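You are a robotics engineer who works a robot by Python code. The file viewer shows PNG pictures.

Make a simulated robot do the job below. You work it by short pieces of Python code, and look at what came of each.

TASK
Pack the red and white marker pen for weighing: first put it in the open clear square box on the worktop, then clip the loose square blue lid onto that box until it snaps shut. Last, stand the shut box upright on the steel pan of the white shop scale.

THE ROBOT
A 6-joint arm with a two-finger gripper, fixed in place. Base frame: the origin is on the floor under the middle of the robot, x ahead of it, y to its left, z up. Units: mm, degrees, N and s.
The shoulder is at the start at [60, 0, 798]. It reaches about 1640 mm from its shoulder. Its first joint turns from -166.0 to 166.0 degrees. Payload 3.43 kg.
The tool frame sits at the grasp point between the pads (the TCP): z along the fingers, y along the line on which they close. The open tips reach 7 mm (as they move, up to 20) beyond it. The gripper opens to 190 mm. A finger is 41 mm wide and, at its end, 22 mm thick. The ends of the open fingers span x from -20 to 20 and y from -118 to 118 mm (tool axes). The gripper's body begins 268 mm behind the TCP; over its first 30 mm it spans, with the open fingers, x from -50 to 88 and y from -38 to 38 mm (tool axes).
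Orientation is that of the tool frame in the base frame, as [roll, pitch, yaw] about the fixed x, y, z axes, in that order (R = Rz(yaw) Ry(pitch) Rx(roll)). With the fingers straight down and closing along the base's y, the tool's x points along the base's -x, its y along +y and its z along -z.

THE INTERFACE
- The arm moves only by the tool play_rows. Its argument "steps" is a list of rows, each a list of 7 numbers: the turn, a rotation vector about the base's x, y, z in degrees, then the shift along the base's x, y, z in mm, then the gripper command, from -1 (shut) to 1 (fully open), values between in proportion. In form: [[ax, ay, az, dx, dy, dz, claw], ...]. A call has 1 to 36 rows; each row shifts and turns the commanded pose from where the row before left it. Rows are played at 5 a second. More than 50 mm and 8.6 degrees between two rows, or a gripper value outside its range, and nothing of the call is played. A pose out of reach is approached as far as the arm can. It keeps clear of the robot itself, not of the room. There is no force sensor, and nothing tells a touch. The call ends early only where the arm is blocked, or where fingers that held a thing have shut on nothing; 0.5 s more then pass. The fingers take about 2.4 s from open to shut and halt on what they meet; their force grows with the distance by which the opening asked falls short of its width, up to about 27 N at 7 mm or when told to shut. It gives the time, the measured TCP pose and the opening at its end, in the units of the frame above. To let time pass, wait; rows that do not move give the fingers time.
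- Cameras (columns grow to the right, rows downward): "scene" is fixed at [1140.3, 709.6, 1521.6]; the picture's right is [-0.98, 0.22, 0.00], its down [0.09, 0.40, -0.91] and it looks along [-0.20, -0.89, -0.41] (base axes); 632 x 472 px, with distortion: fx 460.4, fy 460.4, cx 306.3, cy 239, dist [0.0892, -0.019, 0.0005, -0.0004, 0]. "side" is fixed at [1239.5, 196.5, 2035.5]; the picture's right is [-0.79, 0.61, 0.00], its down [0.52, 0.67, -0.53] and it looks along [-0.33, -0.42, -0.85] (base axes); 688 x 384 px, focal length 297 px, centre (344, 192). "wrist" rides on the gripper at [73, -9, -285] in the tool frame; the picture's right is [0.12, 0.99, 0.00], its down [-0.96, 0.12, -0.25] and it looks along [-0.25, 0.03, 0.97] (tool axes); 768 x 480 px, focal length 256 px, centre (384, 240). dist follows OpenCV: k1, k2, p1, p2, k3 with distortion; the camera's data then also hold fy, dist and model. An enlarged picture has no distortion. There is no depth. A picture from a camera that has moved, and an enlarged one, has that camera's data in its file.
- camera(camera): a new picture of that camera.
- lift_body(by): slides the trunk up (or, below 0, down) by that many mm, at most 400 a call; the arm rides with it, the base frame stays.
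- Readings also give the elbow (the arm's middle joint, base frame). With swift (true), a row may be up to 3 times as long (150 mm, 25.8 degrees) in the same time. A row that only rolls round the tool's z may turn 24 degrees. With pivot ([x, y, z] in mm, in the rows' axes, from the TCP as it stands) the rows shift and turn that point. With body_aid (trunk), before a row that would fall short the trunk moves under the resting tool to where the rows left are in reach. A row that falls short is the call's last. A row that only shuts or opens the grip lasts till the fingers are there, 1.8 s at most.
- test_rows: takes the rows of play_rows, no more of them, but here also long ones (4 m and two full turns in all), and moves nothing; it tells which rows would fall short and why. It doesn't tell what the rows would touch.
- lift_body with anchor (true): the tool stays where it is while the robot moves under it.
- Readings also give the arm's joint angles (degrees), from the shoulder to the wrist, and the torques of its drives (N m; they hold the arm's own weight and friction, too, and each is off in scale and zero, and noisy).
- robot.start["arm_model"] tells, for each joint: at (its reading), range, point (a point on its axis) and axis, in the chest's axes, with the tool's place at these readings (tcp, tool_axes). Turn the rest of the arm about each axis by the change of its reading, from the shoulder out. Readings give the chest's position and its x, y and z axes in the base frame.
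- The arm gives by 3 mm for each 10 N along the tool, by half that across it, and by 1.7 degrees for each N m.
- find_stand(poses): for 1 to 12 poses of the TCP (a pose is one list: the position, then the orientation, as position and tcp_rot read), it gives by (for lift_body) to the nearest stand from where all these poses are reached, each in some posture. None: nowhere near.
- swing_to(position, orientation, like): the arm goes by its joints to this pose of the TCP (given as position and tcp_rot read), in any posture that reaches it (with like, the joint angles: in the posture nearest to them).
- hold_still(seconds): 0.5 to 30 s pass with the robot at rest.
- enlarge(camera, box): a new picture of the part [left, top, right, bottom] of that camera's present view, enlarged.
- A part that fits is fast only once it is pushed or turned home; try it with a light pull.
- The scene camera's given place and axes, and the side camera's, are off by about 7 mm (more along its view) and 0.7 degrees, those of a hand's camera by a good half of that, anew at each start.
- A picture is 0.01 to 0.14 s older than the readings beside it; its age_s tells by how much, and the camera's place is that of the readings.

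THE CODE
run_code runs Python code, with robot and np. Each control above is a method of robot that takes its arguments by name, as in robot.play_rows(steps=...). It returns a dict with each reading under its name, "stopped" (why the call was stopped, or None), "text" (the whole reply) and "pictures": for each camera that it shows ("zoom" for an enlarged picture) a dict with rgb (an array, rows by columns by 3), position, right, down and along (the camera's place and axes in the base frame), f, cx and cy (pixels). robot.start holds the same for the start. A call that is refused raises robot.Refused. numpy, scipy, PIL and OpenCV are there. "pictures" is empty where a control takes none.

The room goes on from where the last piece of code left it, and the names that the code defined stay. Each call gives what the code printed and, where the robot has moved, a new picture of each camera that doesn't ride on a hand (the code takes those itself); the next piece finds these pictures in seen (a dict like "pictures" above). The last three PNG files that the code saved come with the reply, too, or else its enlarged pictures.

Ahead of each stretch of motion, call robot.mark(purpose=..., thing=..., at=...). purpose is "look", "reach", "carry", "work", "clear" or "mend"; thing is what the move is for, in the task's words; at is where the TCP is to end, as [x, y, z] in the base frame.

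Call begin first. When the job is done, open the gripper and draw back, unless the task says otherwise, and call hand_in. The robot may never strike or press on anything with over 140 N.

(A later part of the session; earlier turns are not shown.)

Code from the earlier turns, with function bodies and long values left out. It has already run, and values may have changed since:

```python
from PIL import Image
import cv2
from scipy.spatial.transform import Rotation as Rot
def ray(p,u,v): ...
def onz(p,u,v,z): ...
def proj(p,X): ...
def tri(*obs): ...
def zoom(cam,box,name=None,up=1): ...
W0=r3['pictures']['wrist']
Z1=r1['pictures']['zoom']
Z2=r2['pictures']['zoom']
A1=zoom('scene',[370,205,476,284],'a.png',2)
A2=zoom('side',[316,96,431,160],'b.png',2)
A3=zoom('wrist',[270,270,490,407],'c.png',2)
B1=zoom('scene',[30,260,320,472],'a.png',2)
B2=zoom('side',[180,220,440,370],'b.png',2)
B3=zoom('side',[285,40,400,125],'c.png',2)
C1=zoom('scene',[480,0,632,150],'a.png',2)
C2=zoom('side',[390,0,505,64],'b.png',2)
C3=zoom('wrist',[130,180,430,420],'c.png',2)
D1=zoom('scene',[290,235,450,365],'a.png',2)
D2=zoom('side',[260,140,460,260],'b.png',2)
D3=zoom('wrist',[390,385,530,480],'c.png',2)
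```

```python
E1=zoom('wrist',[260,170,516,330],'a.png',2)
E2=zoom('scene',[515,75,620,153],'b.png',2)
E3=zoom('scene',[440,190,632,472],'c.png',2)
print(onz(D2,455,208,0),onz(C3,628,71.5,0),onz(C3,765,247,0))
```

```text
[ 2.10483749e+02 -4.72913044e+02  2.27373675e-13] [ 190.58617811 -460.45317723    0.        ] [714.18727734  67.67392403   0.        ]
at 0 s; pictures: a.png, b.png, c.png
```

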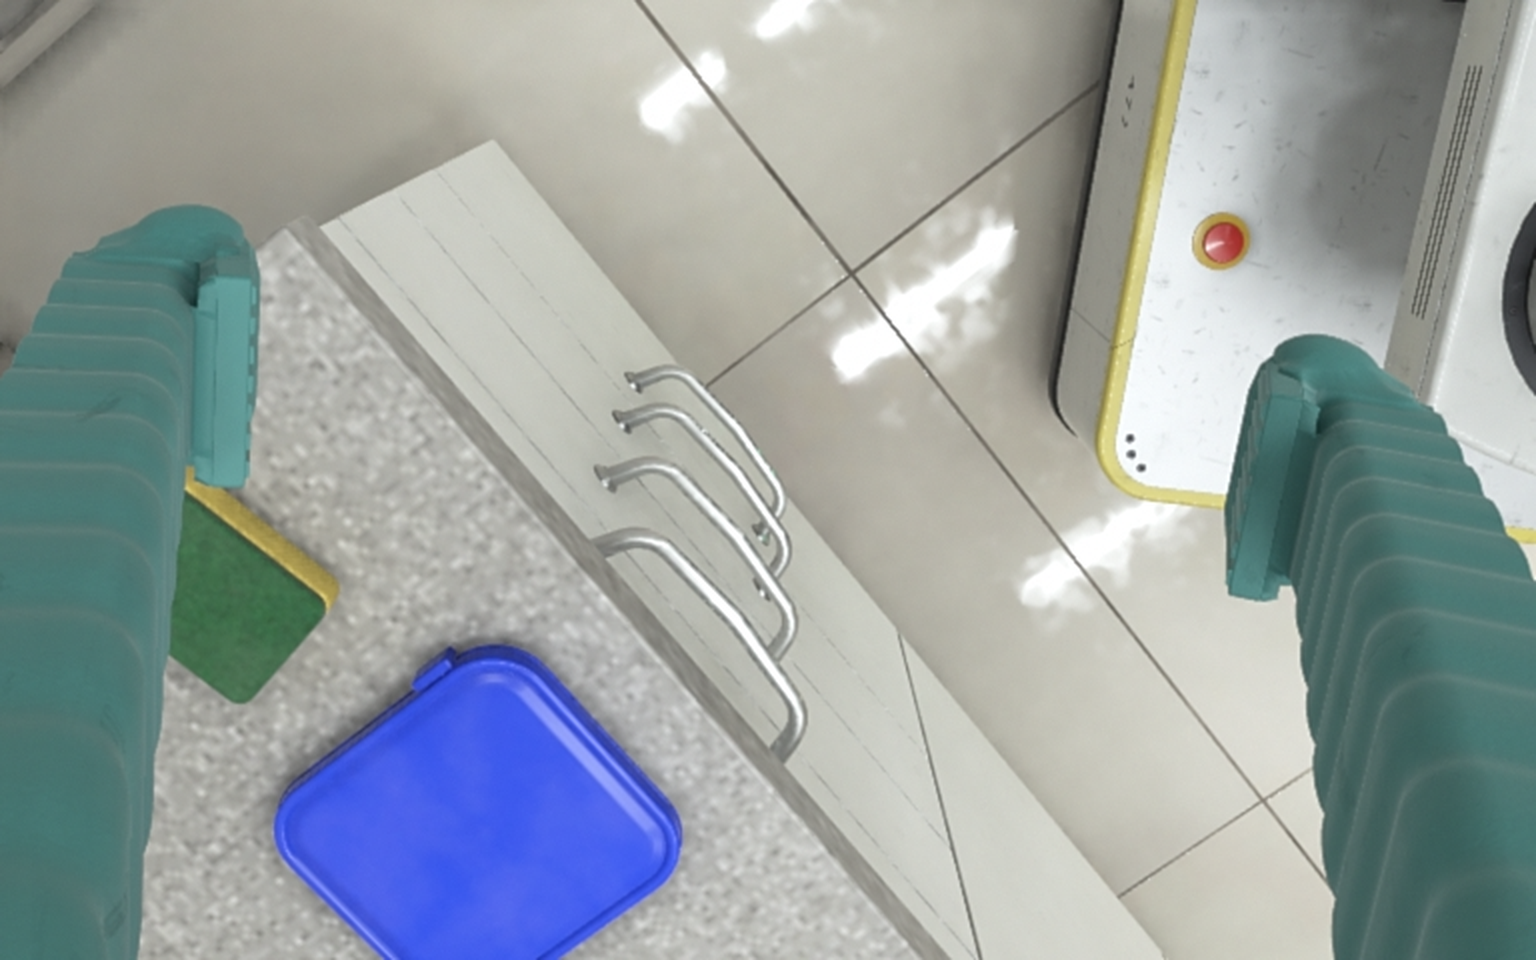

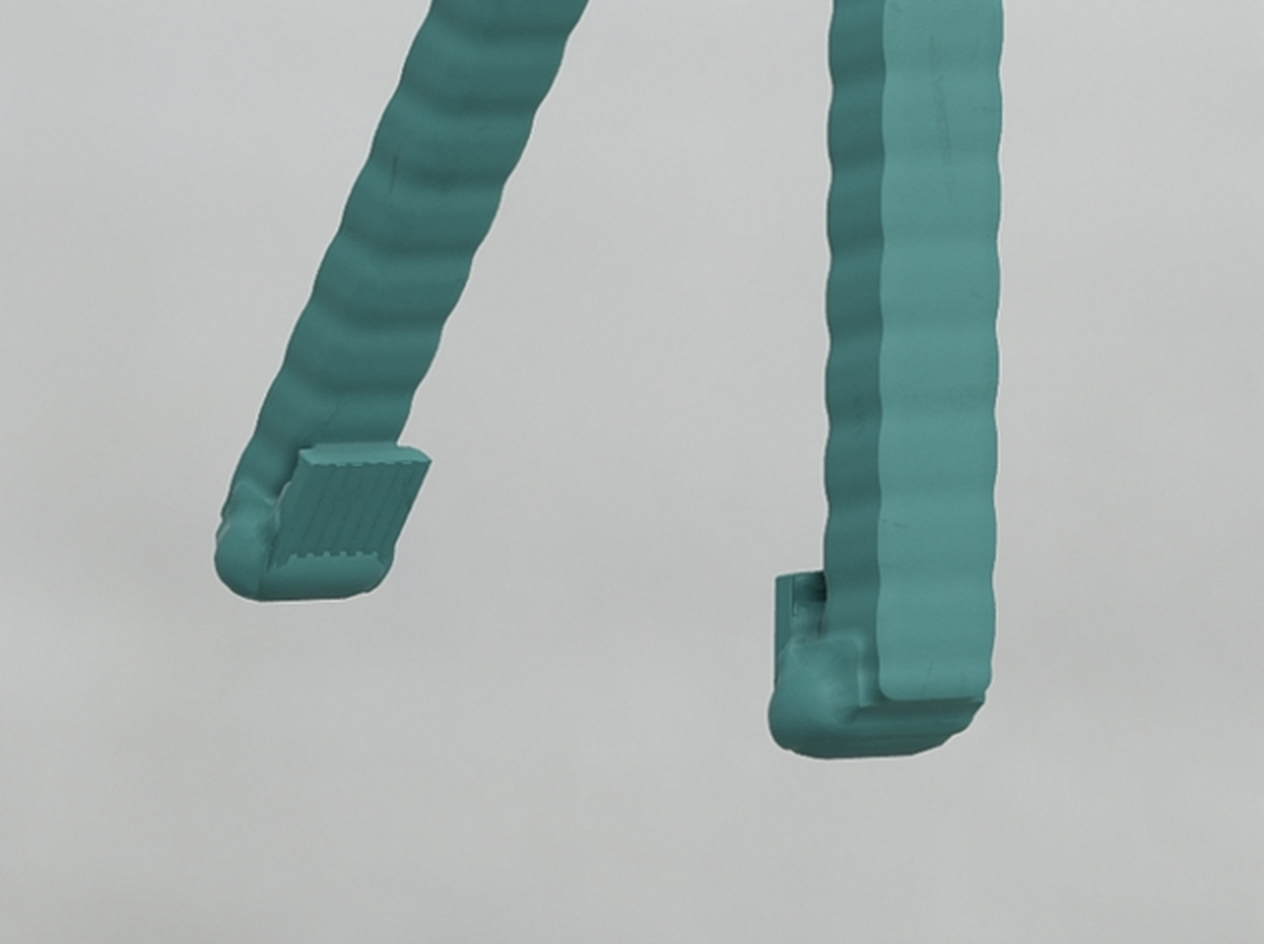

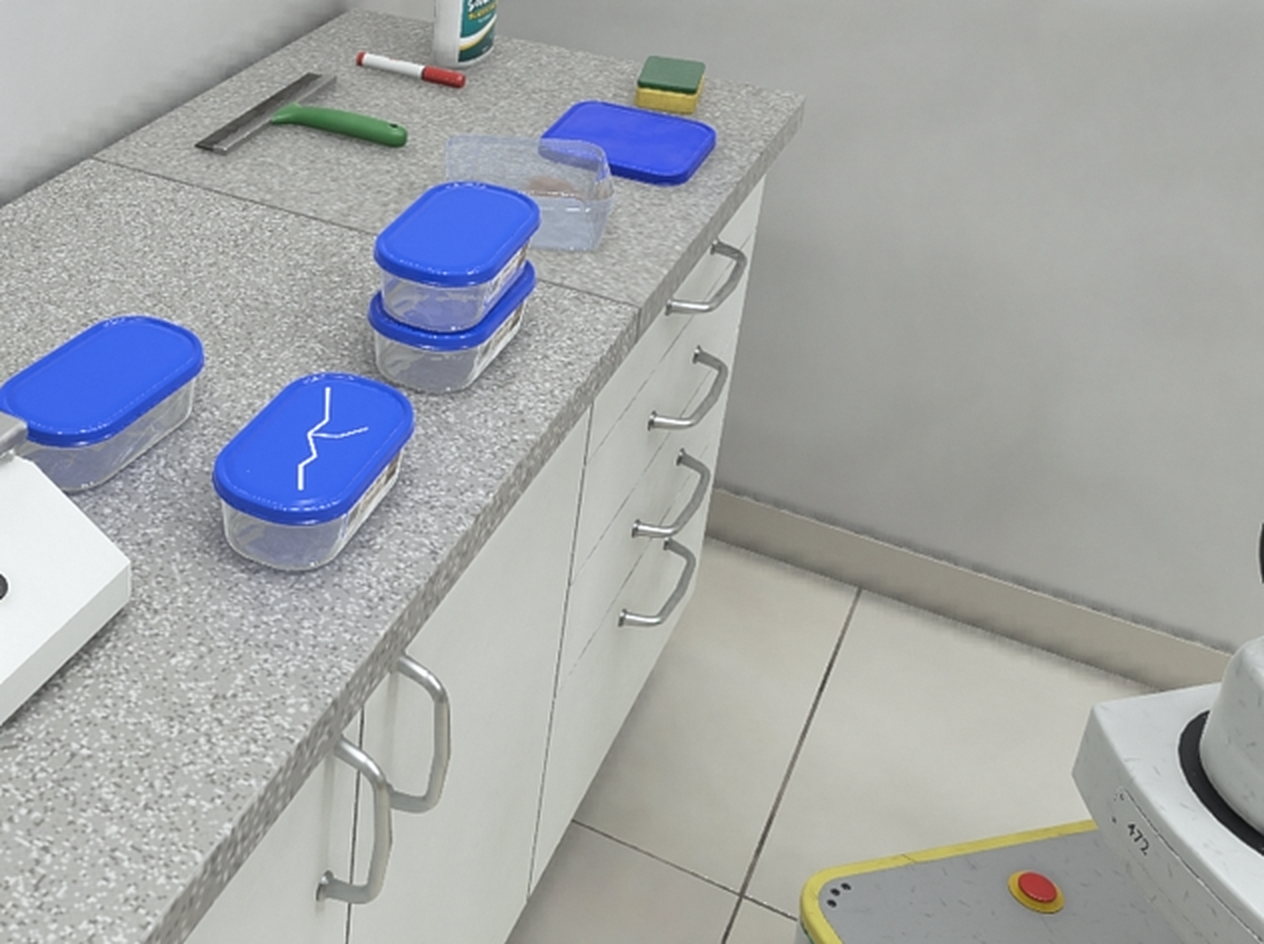

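```python
from scipy.optimize import least_squares
for p in (Z1,A1,B1,C1,D1,E2,E3): p['cam']='scene'
for p in (Z2,A2,B2,B3,C2,D2): p['cam']='side'
for p in (W0,A3,C3,D3,E1): p['cam']='wrist'
def Rof(r): return Rot.from_euler('xyz',r['tcp_rot'],degrees=True).as_matrix()
P0=np.array(robot.start['position']);R0=Rof(robot.start)
OBS=[]
def ob(n,p,u,v,s=2,sig=1.5): OBS.append((n,p,u/s,v/s,sig))
ob('hole',Z1,136,211,1);ob('hole',A2,172,347);ob('hole',A3,311,767)
ob('seam',A1,857,897,2,2);ob('seam',D1,1150,328,2,2);ob('seam',A3,1189,635,2,2);ob('seam',D2,884,153,2,2)
ob('cB',B3,304,335);ob('cB',Z1,81,57,1,2);ob('cB',C3,304,598)
ob('cF',B3,1160,407);ob('cF',E1,287,228);ob('cF',E3,803,97,2,2)
ob('k0',D1,450,599);ob('k0',D2,709,581);ob('k0',D3,1060,877)
ob('k1',D1,488,500);ob('k1',D2,690,496);ob('k1',D3,911,796)
ob('k2',D1,572,588);ob('k2',D2,758,547);ob('k2',D3,1093,785)
ob('k3',D1,430,717);ob('k3',D2,741,672)
ob('dot',D2,1045,479);ob('dot',E1,1132,454);ob('dot',E3,836,893)
ob('T',B1,961,461);ob('T',B2,829,358)
for n,a,b in zip(('p1','p2','p3','p4'),((665,120),(1004,251),(474,652),(111,433)),((473,165),(778,201),(704,686),(347,638))):
    ob(n,B1,*a,2,2);ob(n,B2,*b,2,2)
ob('fl',D2,910,416);ob('fl',E1,852,272);ob('fl',E3,742,896)
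# pad top inner corners: names F(sx,sy) in tool signs
ob('F--',E2,301,464,2,2);ob('F+-',E2,431,461,2,2);ob('F--',C2,440,277,2,2);ob('F+-',C2,506,246,2,2)
ob('F--',E1,246,486,2,3);ob('F+-',E1,251,277,2,3);ob('F-+',E1,1232,597,2,3);ob('F++',E1,1274,396,2,3)
ob('F-+',E2,776,576,2,2);ob('F-+',C2,786,479,2,2)
CAMS=['scene','side','wrist']
def corr(p,e=None):
    if e is None: e=ERR[p['cam']]
    M=np.stack([p['right'],p['down'],p['along']],1)
    M2=M@Rot.from_rotvec(np.radians(e[:3])).as_matrix()
    q=dict(p);q['position']=np.array(p['position'])+M@e[3:];q['right'],q['down'],q['along']=M2.T
    return q
TABLE=['seam','cB','cF']
def BA(verbose=True):
    global ERR,PT,ZT,PAD
    names=sorted({o[0] for o in OBS if o[0][0]!='F'})
    x0=[0]*18+[19,90,-25,860]
    for n in names: x0+=list(tri(*[(o[1],o[2],o[3]) for o in OBS if o[0]==n])[0])
    def unpack(x):
        return {c:x[6*i:6*i+6] for i,c in enumerate(CAMS)},x[18:21],x[21],{n:x[22+3*i:25+3*i] for i,n in enumerate(names)}
    def f(x):
        E,pad,zt,P=unpack(x);r=[]
        for n,p,u,v,s in OBS:
            if n[0]=='F': X=P0+R0@(pad*[1 if n[1]=='+' else -1,1 if n[2]=='+' else -1,1])
            else: X=P[n]
            r+=list((proj(corr(p,E[p['cam']]),X)[0]-[u,v])/s)
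        for c in CAMS:
            k=.55 if c=='wrist' else 1
            r+=list(E[c]/(k*np.array([.45,.45,.45,4,4,7])))
        for n in TABLE: r.append((P[n][2]-zt)/1.)
        r.append(P['fl'][2]/2);r.append((pad[0]-19.5)/1.5)
        for a in ('p2','p3','p4'): r.append((P[a][2]-P['p1'][2])/1.5)
        return np.array(r)
    s=least_squares(f,np.array(x0,float),loss='soft_l1')
    ERR,PAD,ZT,PT=unpack(s.x)
    sd=np.sqrt(np.diag(np.linalg.inv(s.jac.T@s.jac)))
    if verbose:
        print('cost',s.cost,'n',len(s.fun))
        for i,c in enumerate(CAMS): print(c,ERR[c].round(2),sd[6*i:6*i+6].round(2))
        print('pad',PAD.round(1),sd[18:21].round(1),'ZT',round(ZT,1),sd[21].round(1))
        for i,n in enumerate(names): print(n,PT[n].round(1),sd[22+3*i:25+3*i].round(1))
        for i,o in enumerate(OBS):
            if np.hypot(*s.fun[2*i:2*i+2])>1.5: print('  res',o[0],o[1]['cam'],s.fun[2*i:2*i+2].round(1))
BA()
```

```text
cost 8.232637524796404 n 126
scene [ 0.59 -0.23 -0.44 -0.26  2.32  2.12] [0.12 0.12 0.19 3.16 3.45 4.57]
side [-0.16  0.27 -0.07  1.11 -0.25  1.36] [0.13 0.15 0.15 3.15 3.36 4.89]
wrist [-0.55 -0.03  0.24 -2.28  0.54 -2.92] [0.22 0.15 0.13 0.98 1.53 3.54]
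pad [ 18.9  88.1 -31.6] [0.5 0.7 3.1] ZT 867.7 3.0
T [1085.4  -27.4  934. ] [3.2 4.1 4.7]
cB [  486.5 -1193.1   867.7] [2.7 3.5 3.2]
cF [  77.5 -784.9  867.6] [2.1 1.9 3.1]
dot [ 287.4 -229.1  279.8] [4.2 3.2 4.6]
fl [ 2.043e+02 -4.607e+02 -1.000e-01] [5.1 3.8 2. ]
hole [ 591.6 -737.5  891.8] [2.4 2.2 3.2]
k0 [ 858.4 -152.9  923.7] [2.9 3.  3.2]
k1 [ 829.2 -207.4  923.6] [2.8 2.8 3.1]
k2 [ 818.4 -151.3  923.5] [2.9 2.9 3.1]
k3 [882.7 -93.  924.2] [3.  3.7 3.9]
p1 [1212.6 -290.1  973. ] [3.5 4.9 4.5]
p2 [1052.2 -129.9  972.9] [3.3 4.4 4.6]
p3 [1272.3   90.9  972.6] [3.5 4.1 4.6]
p4 [1432.   -68.7  973.1] [3.9 4.5 4.7]
seam [ 501.1 -362.8  867.7] [2.5 2.2 2.9]
  res F-- scene [ 1.8 -0.2]
at 0 s; pictures: none, as the robot has not moved
```

```python
c=corr
print('cap',tri((c(Z1),227,153),(c(B3),615/2,557/2)),'band',tri((c(Z1),176,143),(c(B3),540/2,550/2)),'tail',tri((c(Z1),89,124),(c(B3),405/2,534/2)))
for u,v in ((618,557),(540,550),(404,534)): print(onz(c(B3),u/2,v/2,ZT+9))
def ortho(p,cx,cy,z,half,s=4):
    n=int(2*half*s)
    xs=cx-half+(np.arange(n)+.5)/s; ys=cy+half-(np.arange(n)+.5)/s
    X,Y=np.meshgrid(xs,ys);uv=proj(c(p),np.stack([X.ravel(),Y.ravel(),np.full(X.size,z)],1)).astype(np.float32)-.5
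    return cv2.remap(p['rgb'],uv[:,0].reshape(n,n),uv[:,1].reshape(n,n),cv2.INTER_CUBIC)
def grid(im,cx,cy,half,s,step=50):
    im=im.copy()
    for x in np.arange(np.ceil((cx-half)/step)*step,cx+half,step):
        u=int((x-cx+half)*s);cv2.line(im,(u,0),(u,im.shape[0]),(255,255,0),1);cv2.putText(im,str(int(x)),(u+2,12),0,.4,(255,0,0),1)
    for y in np.arange(np.ceil((cy-half)/step)*step,cy+half,step):
        v=int((cy+half-y)*s);cv2.line(im,(0,v),(im.shape[1],v),(255,255,0),1);cv2.putText(im,str(int(y)),(2,v-2),0,.4,(255,0,0),1)
    return im
G1=zoom('scene',[330,130,460,227]);G1['cam']='scene'
Image.fromarray(G1['rgb']).resize((1264,944)).save('a.png')
Image.fromarray(grid(ortho(Z2,450,-780,ZT+9,380,1.3),450,-780,380,1.3)).save('b.png')
Image.fromarray(np.hstack([grid(ortho(p,500,-540,ZT+72,120,2.5),500,-540,120,2.5) for p in (A1,A2,A3)])).save('c.png')
```

```text
cap (array([ 456.3, -881.4,  877.1]), [0.9, 0.9]) band (array([ 490. , -916. ,  876.5]), [0.3, 0.3]) tail (array([ 548.9, -980.9,  875.7]), [0.1, 0.1])
[ 455.49074533 -880.55531553  876.65570585]
[ 490.49492654 -915.75657971  876.65570585]
[ 549.82890557 -980.34062819  876.65570585]
at 0 s; pictures: a.png, b.png, c.png
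```

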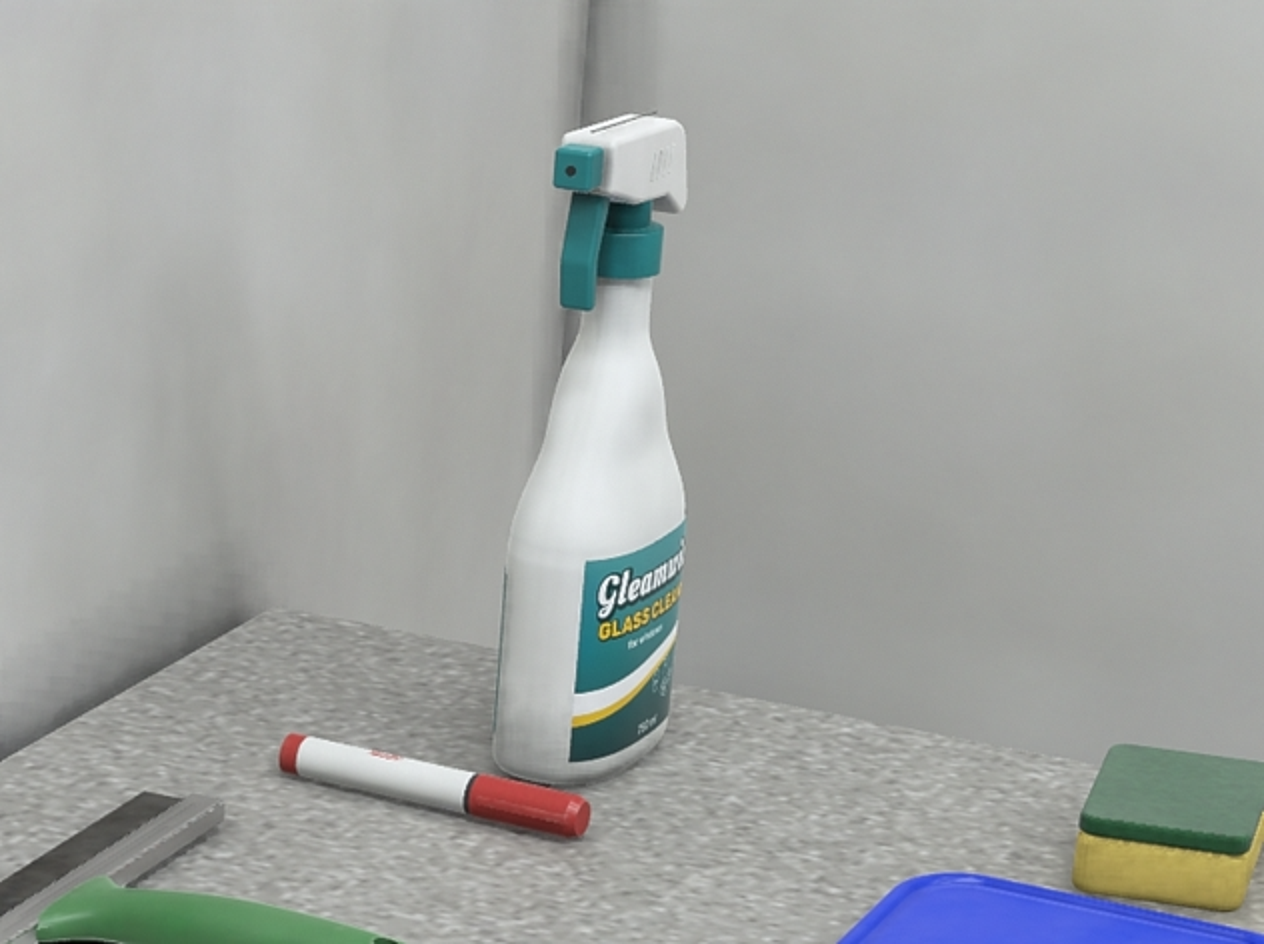

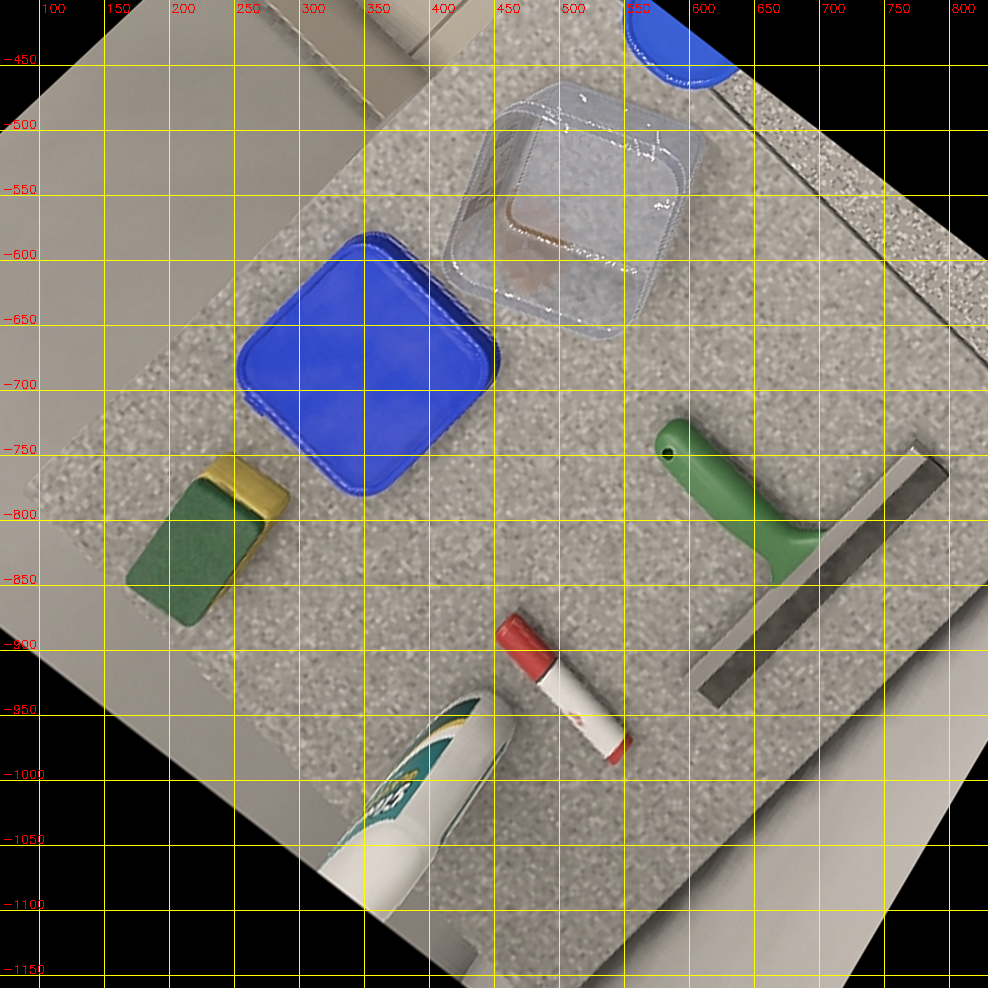

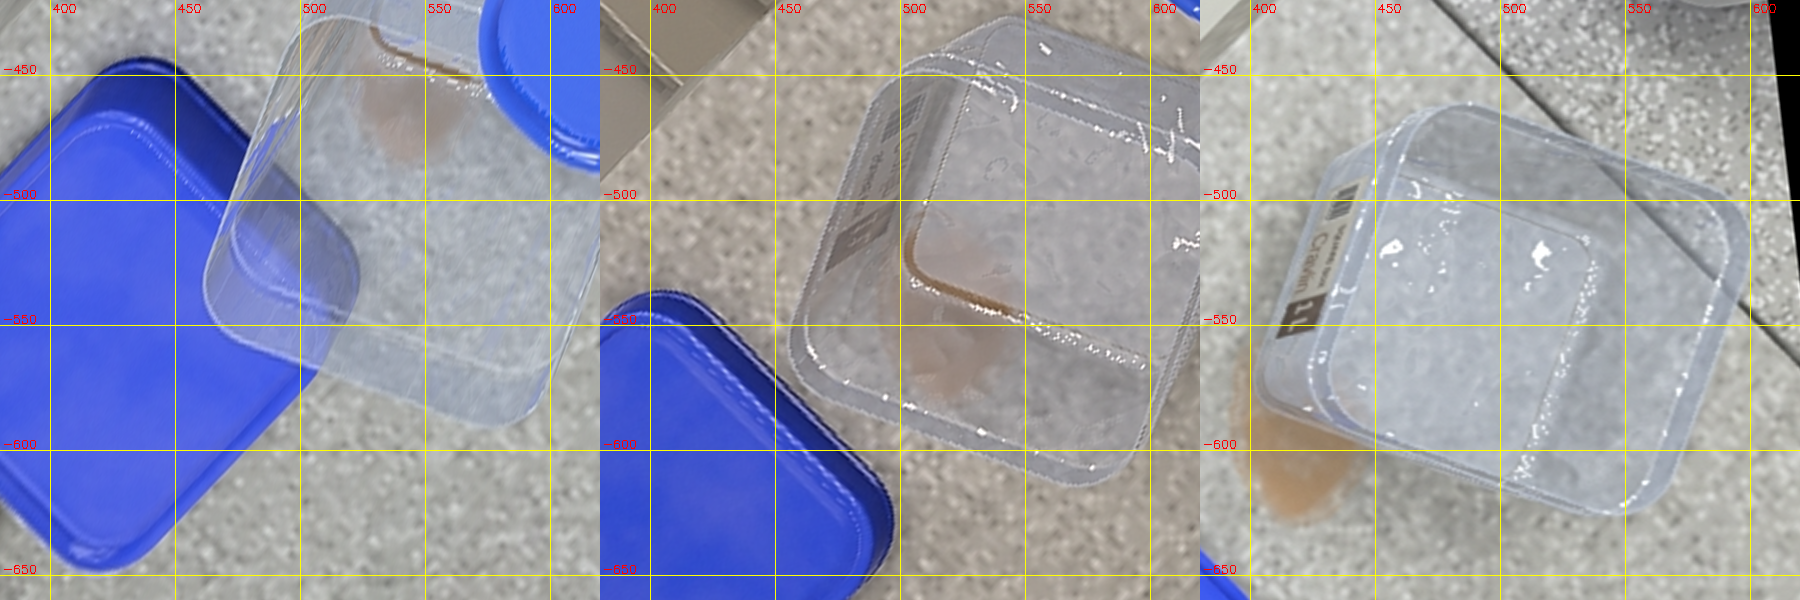

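```python
M0=np.array([502.7,-930.5,ZT+9.5]);ma=np.array([94.3,-99.8,0]);ma/=np.linalg.norm(ma);mn=np.array([-ma[1],ma[0],0])
def rel(X): X=np.array(X)-M0;return np.round([X@ma,X@mn,X[2]+9.5],1)
for n,a,b in (('nozzle',(570,170),(539,151)),('trig',(577,309),(548,226)),('topf',(591,133),(545,112)),('topb',(655,113),(558,55))):
    X,e=tri((c(G1),a[0]/2,a[1]/2),(c(B3),b[0]/2,b[1]/2));print(n,X,e,rel(X))
for u,v in ((524,485),(535,501),(560,507),(585,504),(605,490)): print('base',rel(onz(c(B3),u/2,v/2,ZT+2)))
for u,v in ((493,760),(520,779),(560,785),(620,776),(660,750)): print('base',rel(onz(c(G1),u/2,v/2,ZT+2)))
print('squeegee',rel(onz(c(B3),400/2,614/2,ZT+8)),rel(onz(c(B3),340/2,614/2,ZT+3)))
print(np.degrees(np.arctan2(ma[1],ma[0])),mn)
Image.fromarray(np.hstack([grid(ortho(p,525,-540,ZT+58,120,2.5),525,-540,120,2.5) for p in (A1,A2,A3)])).save('c.png')
Image.fromarray(np.hstack([grid(ortho(p,355,-680,ZT+14,120,2.5),355,-680,120,2.5) for p in (A1,A2,A3)])).save('b.png')
```

```text
nozzle [ 459.7 -938.2 1127.2] [0.6, 0.6] [-23.9 -36.5 259.5]
trig [ 446.9 -951.3 1067.8] [0.8, 0.8] [-23.2 -54.8 200.1]
topf [ 446.5 -950.5 1138.8] [0.1, 0.1] [-24.1 -54.6 271.1]
topb [ 402.5 -995.6 1134.8] [2.0, 2.0] [ -21.5 -117.5  267.1]
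base [  4.  -65.4   2. ]
base [ -5.8 -51.4   2. ]
base [-22.7 -48.3   2. ]
base [-38.1 -53.6   2. ]
base [-48.5 -68.8   2. ]
base [  0.7 -61.    2. ]
base [-18.8 -46.4   2. ]
base [-35.6 -49.5   2. ]
base [-51.5 -73.9   2. ]
base [ -51.9 -113.2    2. ]
squeegee [56.3 70.5  8. ] [94.7 70.9  3. ]
-46.623093699135666 [0.72685155 0.6867946  0.        ]
at 0 s; pictures: c.png, b.png
```

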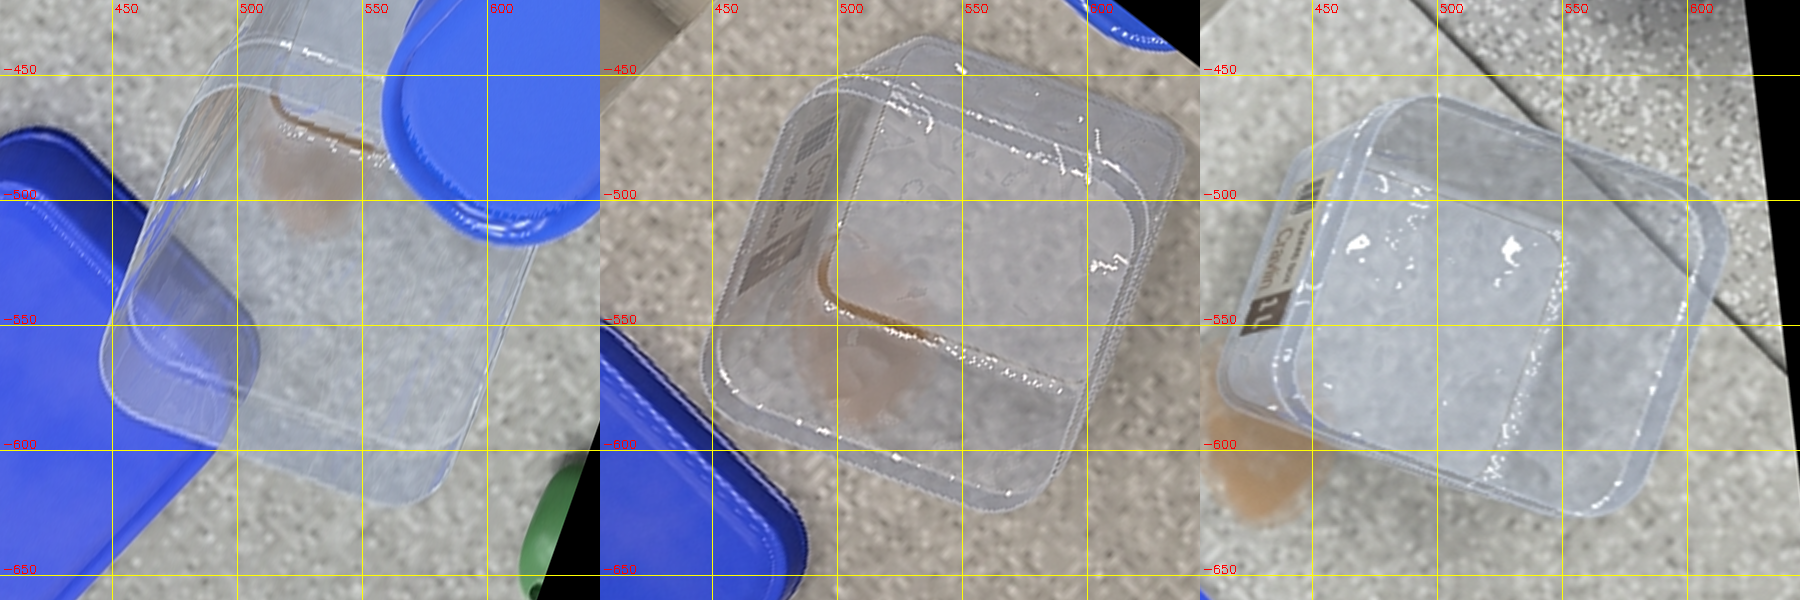

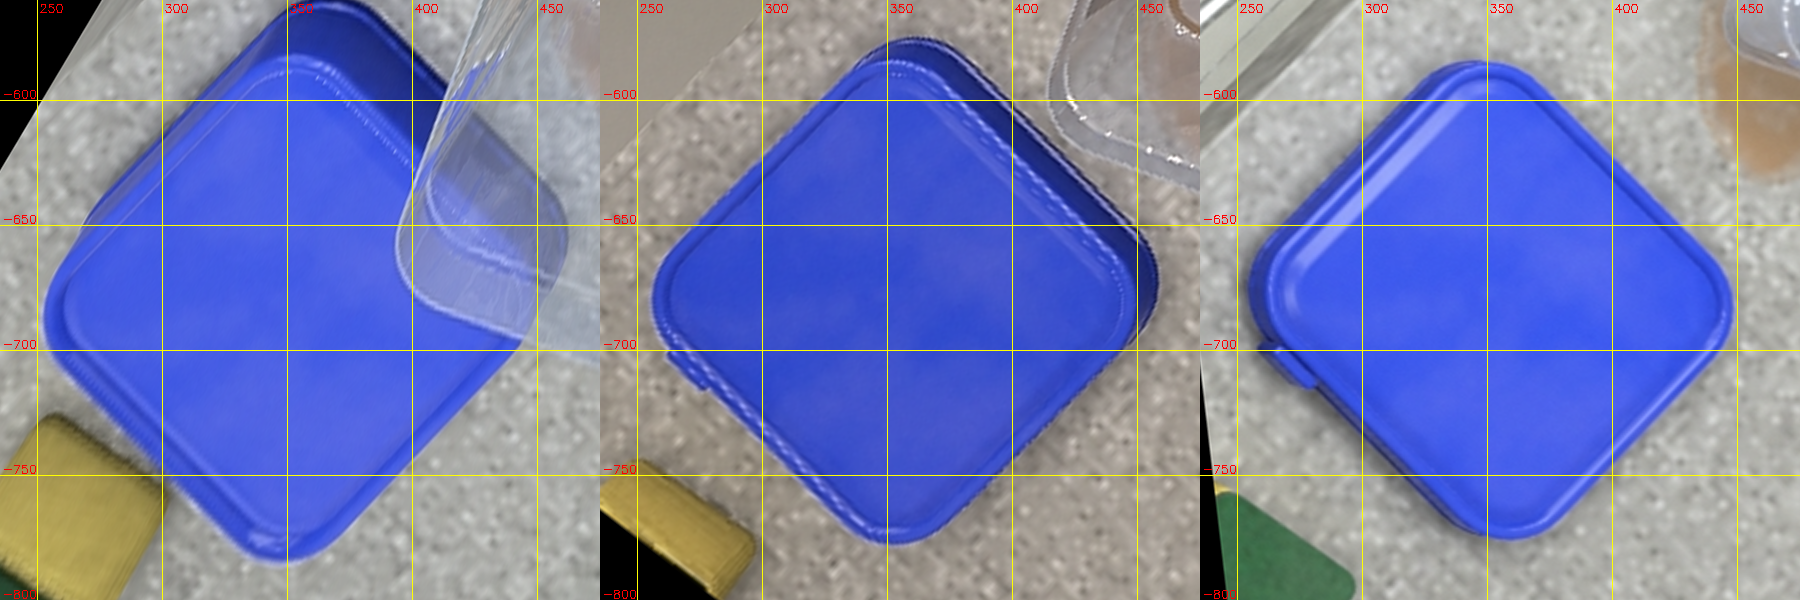

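```python
from scipy.spatial.transform import Slerp
from scipy.interpolate import BSpline
def Rdown(yaw): return Rot.from_euler('xyz',[180,0,yaw],degrees=True)
CMD={'p':P0.copy(),'R':Rot.from_matrix(R0),'w':190.}
def gw(w): return float(np.clip(w/95-1,-1,1))
def plan(pts,R=None,w=None,v=40,rv=7,wspan=(0,1),rspan=(0,1),nmin=2):
    cp=np.array([CMD['p']]+[np.array(p,float) for p in pts]);k=min(2,len(cp)-1)
    kn=np.r_[[0]*k,np.linspace(0,1,len(cp)-k+1),[1]*k];C=BSpline(kn,cp,k)(np.linspace(0,1,600))
    L=np.r_[0,np.cumsum(np.linalg.norm(np.diff(C,axis=0),axis=1))]
    R=CMD['R'] if R is None else R;w=CMD['w'] if w is None else w
    rv_=(R*CMD['R'].inv()).as_rotvec()
    for n in range(nmin,80):
        t=(np.arange(n)+.5)/n;sp=np.sin(np.pi/2*np.clip(np.minimum(t,1-t)/.3,0,1));s=np.r_[0,np.cumsum(sp)]/sp.sum()
        P=np.stack([np.interp(s*L[-1],L,C[:,i]) for i in range(3)],1)
        sr=np.clip((s-rspan[0])/(rspan[1]-rspan[0]),0,1)
        dP=np.diff(P,axis=0);dR=np.degrees(np.outer(np.diff(sr),rv_))
        if np.linalg.norm(dP,axis=1).max()<=v and np.linalg.norm(dR,axis=1).max()<=rv: break
    ws=CMD['w']+(w-CMD['w'])*np.clip(((np.arange(n)+1)/n-wspan[0])/(wspan[1]-wspan[0]),0,1)
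    rows=[[*map(float,dR[i]),*map(float,dP[i]),gw(ws[i])] for i in range(n)]
    return rows,P,dict(p=cp[-1].copy(),R=R,w=w)
def play(rows,end):
    global LAST
    LAST=r=robot.play_rows(steps=rows);CMD.update(end)
    print(len(rows),'rows; stopped',r['stopped'],'t',r['time_s'],'pos',r['position'],'cmd',CMD['p'].round(1),'rot',r['tcp_rot'],'cmd',CMD['R'].as_euler('xyz',degrees=True).round(1),'w',r['width'],'\n q',r['joint angles'],'tq',r['joint torques'])
    return r
def move(pts,**k):
    rows,P,end=plan(pts,**k);return play(rows,end)
def wz(box=None,name=None,up=2):
    if box is None:
        p=robot.camera(camera='wrist')['pictures']['wrist']
        if name: Image.fromarray(p['rgb']).resize((768*up,480*up),Image.LANCZOS).save(name)
    else: p=zoom('wrist',box,name,up)
    p['cam']='wrist';return p
GM=M0+22*ma
yawM=133.4
pre=GM+30*mn;pre[2]=1090
via=GM+40*mn-10*ma;via[2]=1225
rows,P,end=plan([via,pre],R=Rdown(yawM),w=42,wspan=(0,.6),rspan=(0,.75),v=45)
for p_,r_ in zip(P[1:],rows): print(rel(p_),round((r_[6]+1)*95))
print(robot.test_rows(steps=rows+[[0,0,0,*(-30*mn[:2]),-201,gw(42)]])['text'])
```

```text
[-562.8 -103.1  373.5] 177
[-545.7  -98.8  372.9] 164
[-518.6  -92.1  372. ] 151
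[-483.7  -83.5  370.5] 138
[-443.4  -73.5  368.4] 125
[-401.   -63.1  365.6] 112
[-358.5  -52.7  362.3] 99
[-316.   -42.4  358.3] 86
[-273.6  -32.2  353.4] 73
[-231.3  -22.1  347.6] 60
[-189.2  -12.2  340.5] 47
[-147.3   -2.5  331.7] 42
[-105.9    7.   320.8] 42
[-65.4  15.8 306.8] 42
[-28.8  23.4 288.9] 42
[ -0.4  28.5 267.4] 42
[ 15.9  30.6 245. ] 42
[ 21.3  30.4 228.3] 42
[ 22.   30.  222.3] 42
would fall short: row 13, 14, 15, 16, 17, 18, 19, 20 (row 13: joint 5 at its end (1 is at the shoulder); short by 45.0 mm and 4.0 degrees; another posture of the arm reaches the last pose; with body_aid the robot looks for a place from which the rows are in reach)
at 0 s; pictures: scene, side
```

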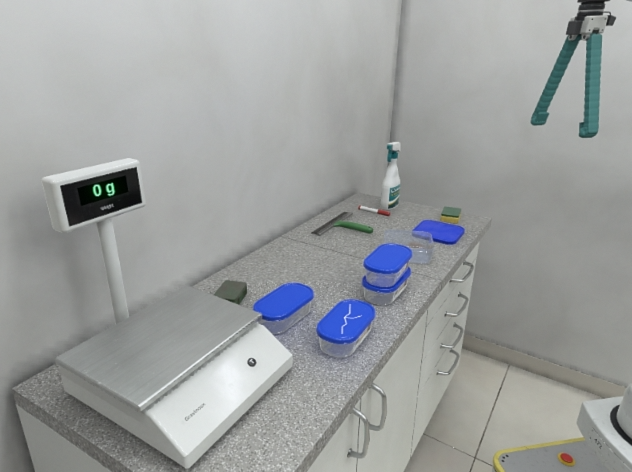

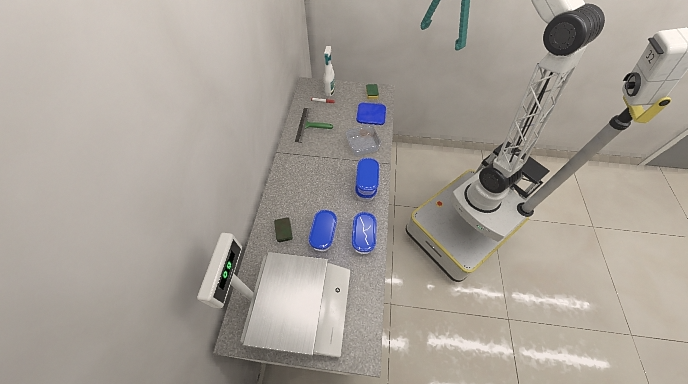

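```python
AM=robot.start['arm_model'];CH=np.array(robot.start['chest position'])
def fk(q,dz=0):
    T=np.eye(4);pts=[]
    for i in range(7):
        a=np.array(AM['axis'][i]);p=np.array(AM['point'][i]);pts.append((T@np.r_[p,1])[:3]+CH+[0,0,dz])
        R=Rot.from_rotvec(a*np.radians(q[i]-AM['at'][i])).as_matrix();A=np.eye(4);A[:3,:3]=R;A[:3,3]=p-R@p;T=T@A
    return (T@np.r_[AM['tcp'],1])[:3]+CH+[0,0,dz],T[:3,:3]@np.array(AM['tool_axes']).T,pts
def ik(p,R,q0=None,dz=0):
    q0=np.array(AM['at'] if q0 is None else q0,float)
    def f(q):
        a,b,_=fk(q,dz);return np.r_[a-p,500*(Rot.from_matrix(b)*R.inv()).as_rotvec(),1e-3*(q-q0)]
    s=least_squares(f,q0);return s.x.round(1),round(float(np.linalg.norm(s.fun[:6])),1)
for z in (889,1000,1100,1150,1200): print('marker',z,ik([GM[0],GM[1],z],Rdown(yawM)))
for z in (900,1000,1100): print('box',z,ik([532,-541,z],Rdown(116)))
for xy in ((1242,-99),(1220,-77)):
  for z in (1030,1060,1100): print('pan',xy,z,ik([*xy,z],Rdown(135)),ik([*xy,z],Rdown(135),dz=67))
print(robot.find_stand(poses=[[1242,-99,1070,180,0,135],[GM[0],GM[1],889,180,0,133],[352,-681,880,180,0,135]])['text'])
```

```text
marker 889 (array([ 64.2,  45.5,   0. ,  45. ,   0. ,  89.5, -17.6]), 0.0)
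marker 1000 (array([ 64.2,  51.1,   0. ,  20.2,   0. , 108.6, -17.6]), 0.0)
marker 1100 (array([ 64.2,  51.4,  -0. ,   9.2,   0. , 116.8, -17.6]), 39.4)
marker 1150 (array([ 64.2,  49.3,   0. ,   9.2,   0. , 117.4, -17.6]), 63.3)
marker 1200 (array([ 64.2,  47.3,   0. ,   9.2,   0. , 117.8, -17.6]), 88.5)
box 900 (array([48.9, 14.9, -0. , 98.1,  0. , 67.1, 15.1]), 0.0)
box 1000 (array([48.9, 13.1, -0. , 89.2,  0. , 77.7, 15.1]), 0.0)
box 1100 (array([48.9, 12.9, -0. , 78.3,  0. , 88.8, 15.1]), 0.0)
pan (1242, -99) 1030 (array([  4.8,  56.6,  -0. ,   9.2,   0. , 107.1,  40.2]), 101.5) (array([  4.8,  59.5,   0. ,   9.2,   0. , 106. ,  40.2]), 76.5)
pan (1242, -99) 1060 (array([  4.8,  55.4,   0. ,   9.2,   0. , 107.6,  40.2]), 113.4) (array([  4.8,  58.2,  -0. ,   9.2,   0. , 106.6,  40.2]), 87.4)
pan (1242, -99) 1100 (array([  4.8,  53.8,   0. ,   9.2,   0. , 108. ,  40.2]), 130.1) (array([  4.8,  56.5,   0. ,   9.2,   0. , 107.2,  40.2]), 102.6)
pan (1220, -77) 1030 (array([  3.8,  56.3,   0. ,   9.2,   0. , 108.7,  41.2]), 85.2) (array([  3.8,  59.1,   0. ,   9.2,   0. , 107.6,  41.2]), 59.8)
pan (1220, -77) 1060 (array([  3.8,  55. ,  -0. ,   9.2,   0. , 109.1,  41.2]), 97.3) (array([  3.8,  57.8,  -0. ,   9.2,   0. , 108.1,  41.2]), 70.9)
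pan (1220, -77) 1100 (array([  3.8,  53.4,  -0. ,   9.2,   0. , 109.6,  41.2]), 114.2) (array([  3.8,  56.1,   0. ,   9.2,   0. , 108.7,  41.2]), 86.4)
by: None
at 0 s; pictures: scene, side
```

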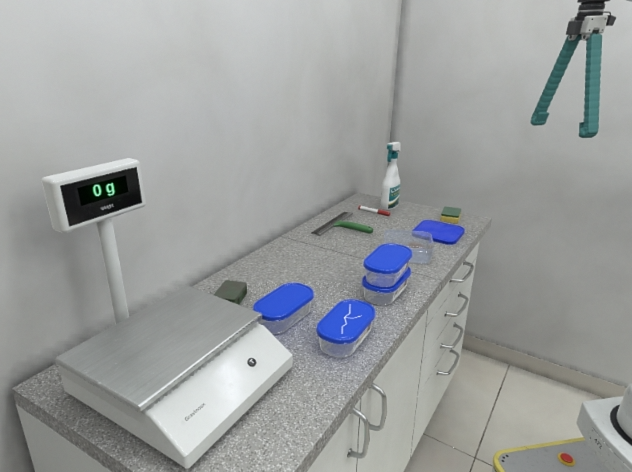

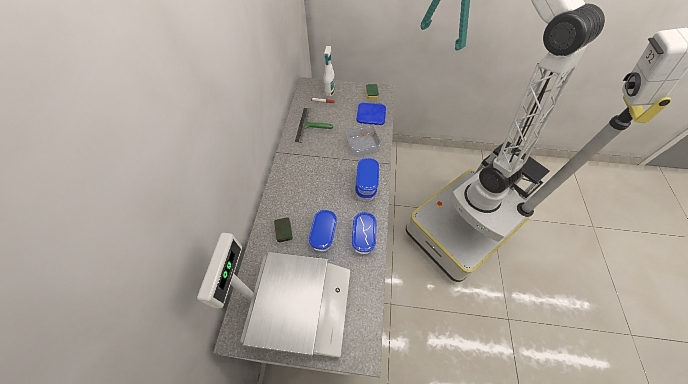

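```python
def ML(a,n,h): X=M0+a*ma+n*mn;X[2]=ZT+h;return X
rows,P,end=plan([ML(-220,55,270),ML(5,55,135),ML(22,20,85)],R=Rdown(yawM),w=42,wspan=(0,.6),rspan=(0,.7),v=45)
for p_,r_ in zip(P[1:],rows): print(rel(p_),round((r_[6]+1)*95))
t=robot.test_rows(steps=rows+[[0,0,0,*(-20*mn[:2]),-64,gw(42)]])['text'];print(t)
if 'would fall short: row' not in t:
    robot.mark(purpose='reach',thing='red and white marker pen',at=[float(GM[0]),float(GM[1]),float(ZT+21)])
    play(rows,end)
    W1=wz(None,'a.png')
    W1z=wz([256,140,512,300],'b.png')
    S1=zoom('side',[285,40,400,125],'c.png',2);S1['cam']='side'
```

```text
[-563.5 -102.2  372.1] 178
[-548.4  -95.3  367.6] 165
[-524.3  -84.5  360.3] 153
[-492.9  -70.6  350.7] 141
[-456.3  -54.6  339.3] 128
[-416.9  -38.   326.6] 116
[-377.1  -21.7  313.5] 104
[-337.3   -6.1  299.9] 91
[-297.3    8.7  285.7] 79
[-257.2   22.5  270.8] 67
[-217.    34.9  254.9] 54
[-176.8   45.4  237.8] 42
[-136.8   52.8  218.7] 42
[-97.8  54.9 196.6] 42
[-60.6  53.1 172.2] 42
[-27.8  48.4 147.2] 42
[ -2.6  40.7 123.3] 42
[ 13.1  31.2 103. ] 42
[20.2 23.1 89.6] 42
[22. 20. 85.] 42
every row is in reach
20 rows; stopped None t 4.5 pos [533.3, -932.1, 953.4] cmd [ 532.3 -932.8  952.7] rot [179.9, 0.0, 133.5] cmd [180.    0.  133.4] w 41.8 
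 q [63.1, 46.1, 0.0, 36.4, 0.1, 97.5, -16.6] tq [-1.88, -60.57, 0.41, -20.16, 0.06, -0.06, 0.34]
at 5 s; pictures: scene, side, a.png, b.png, c.png
```

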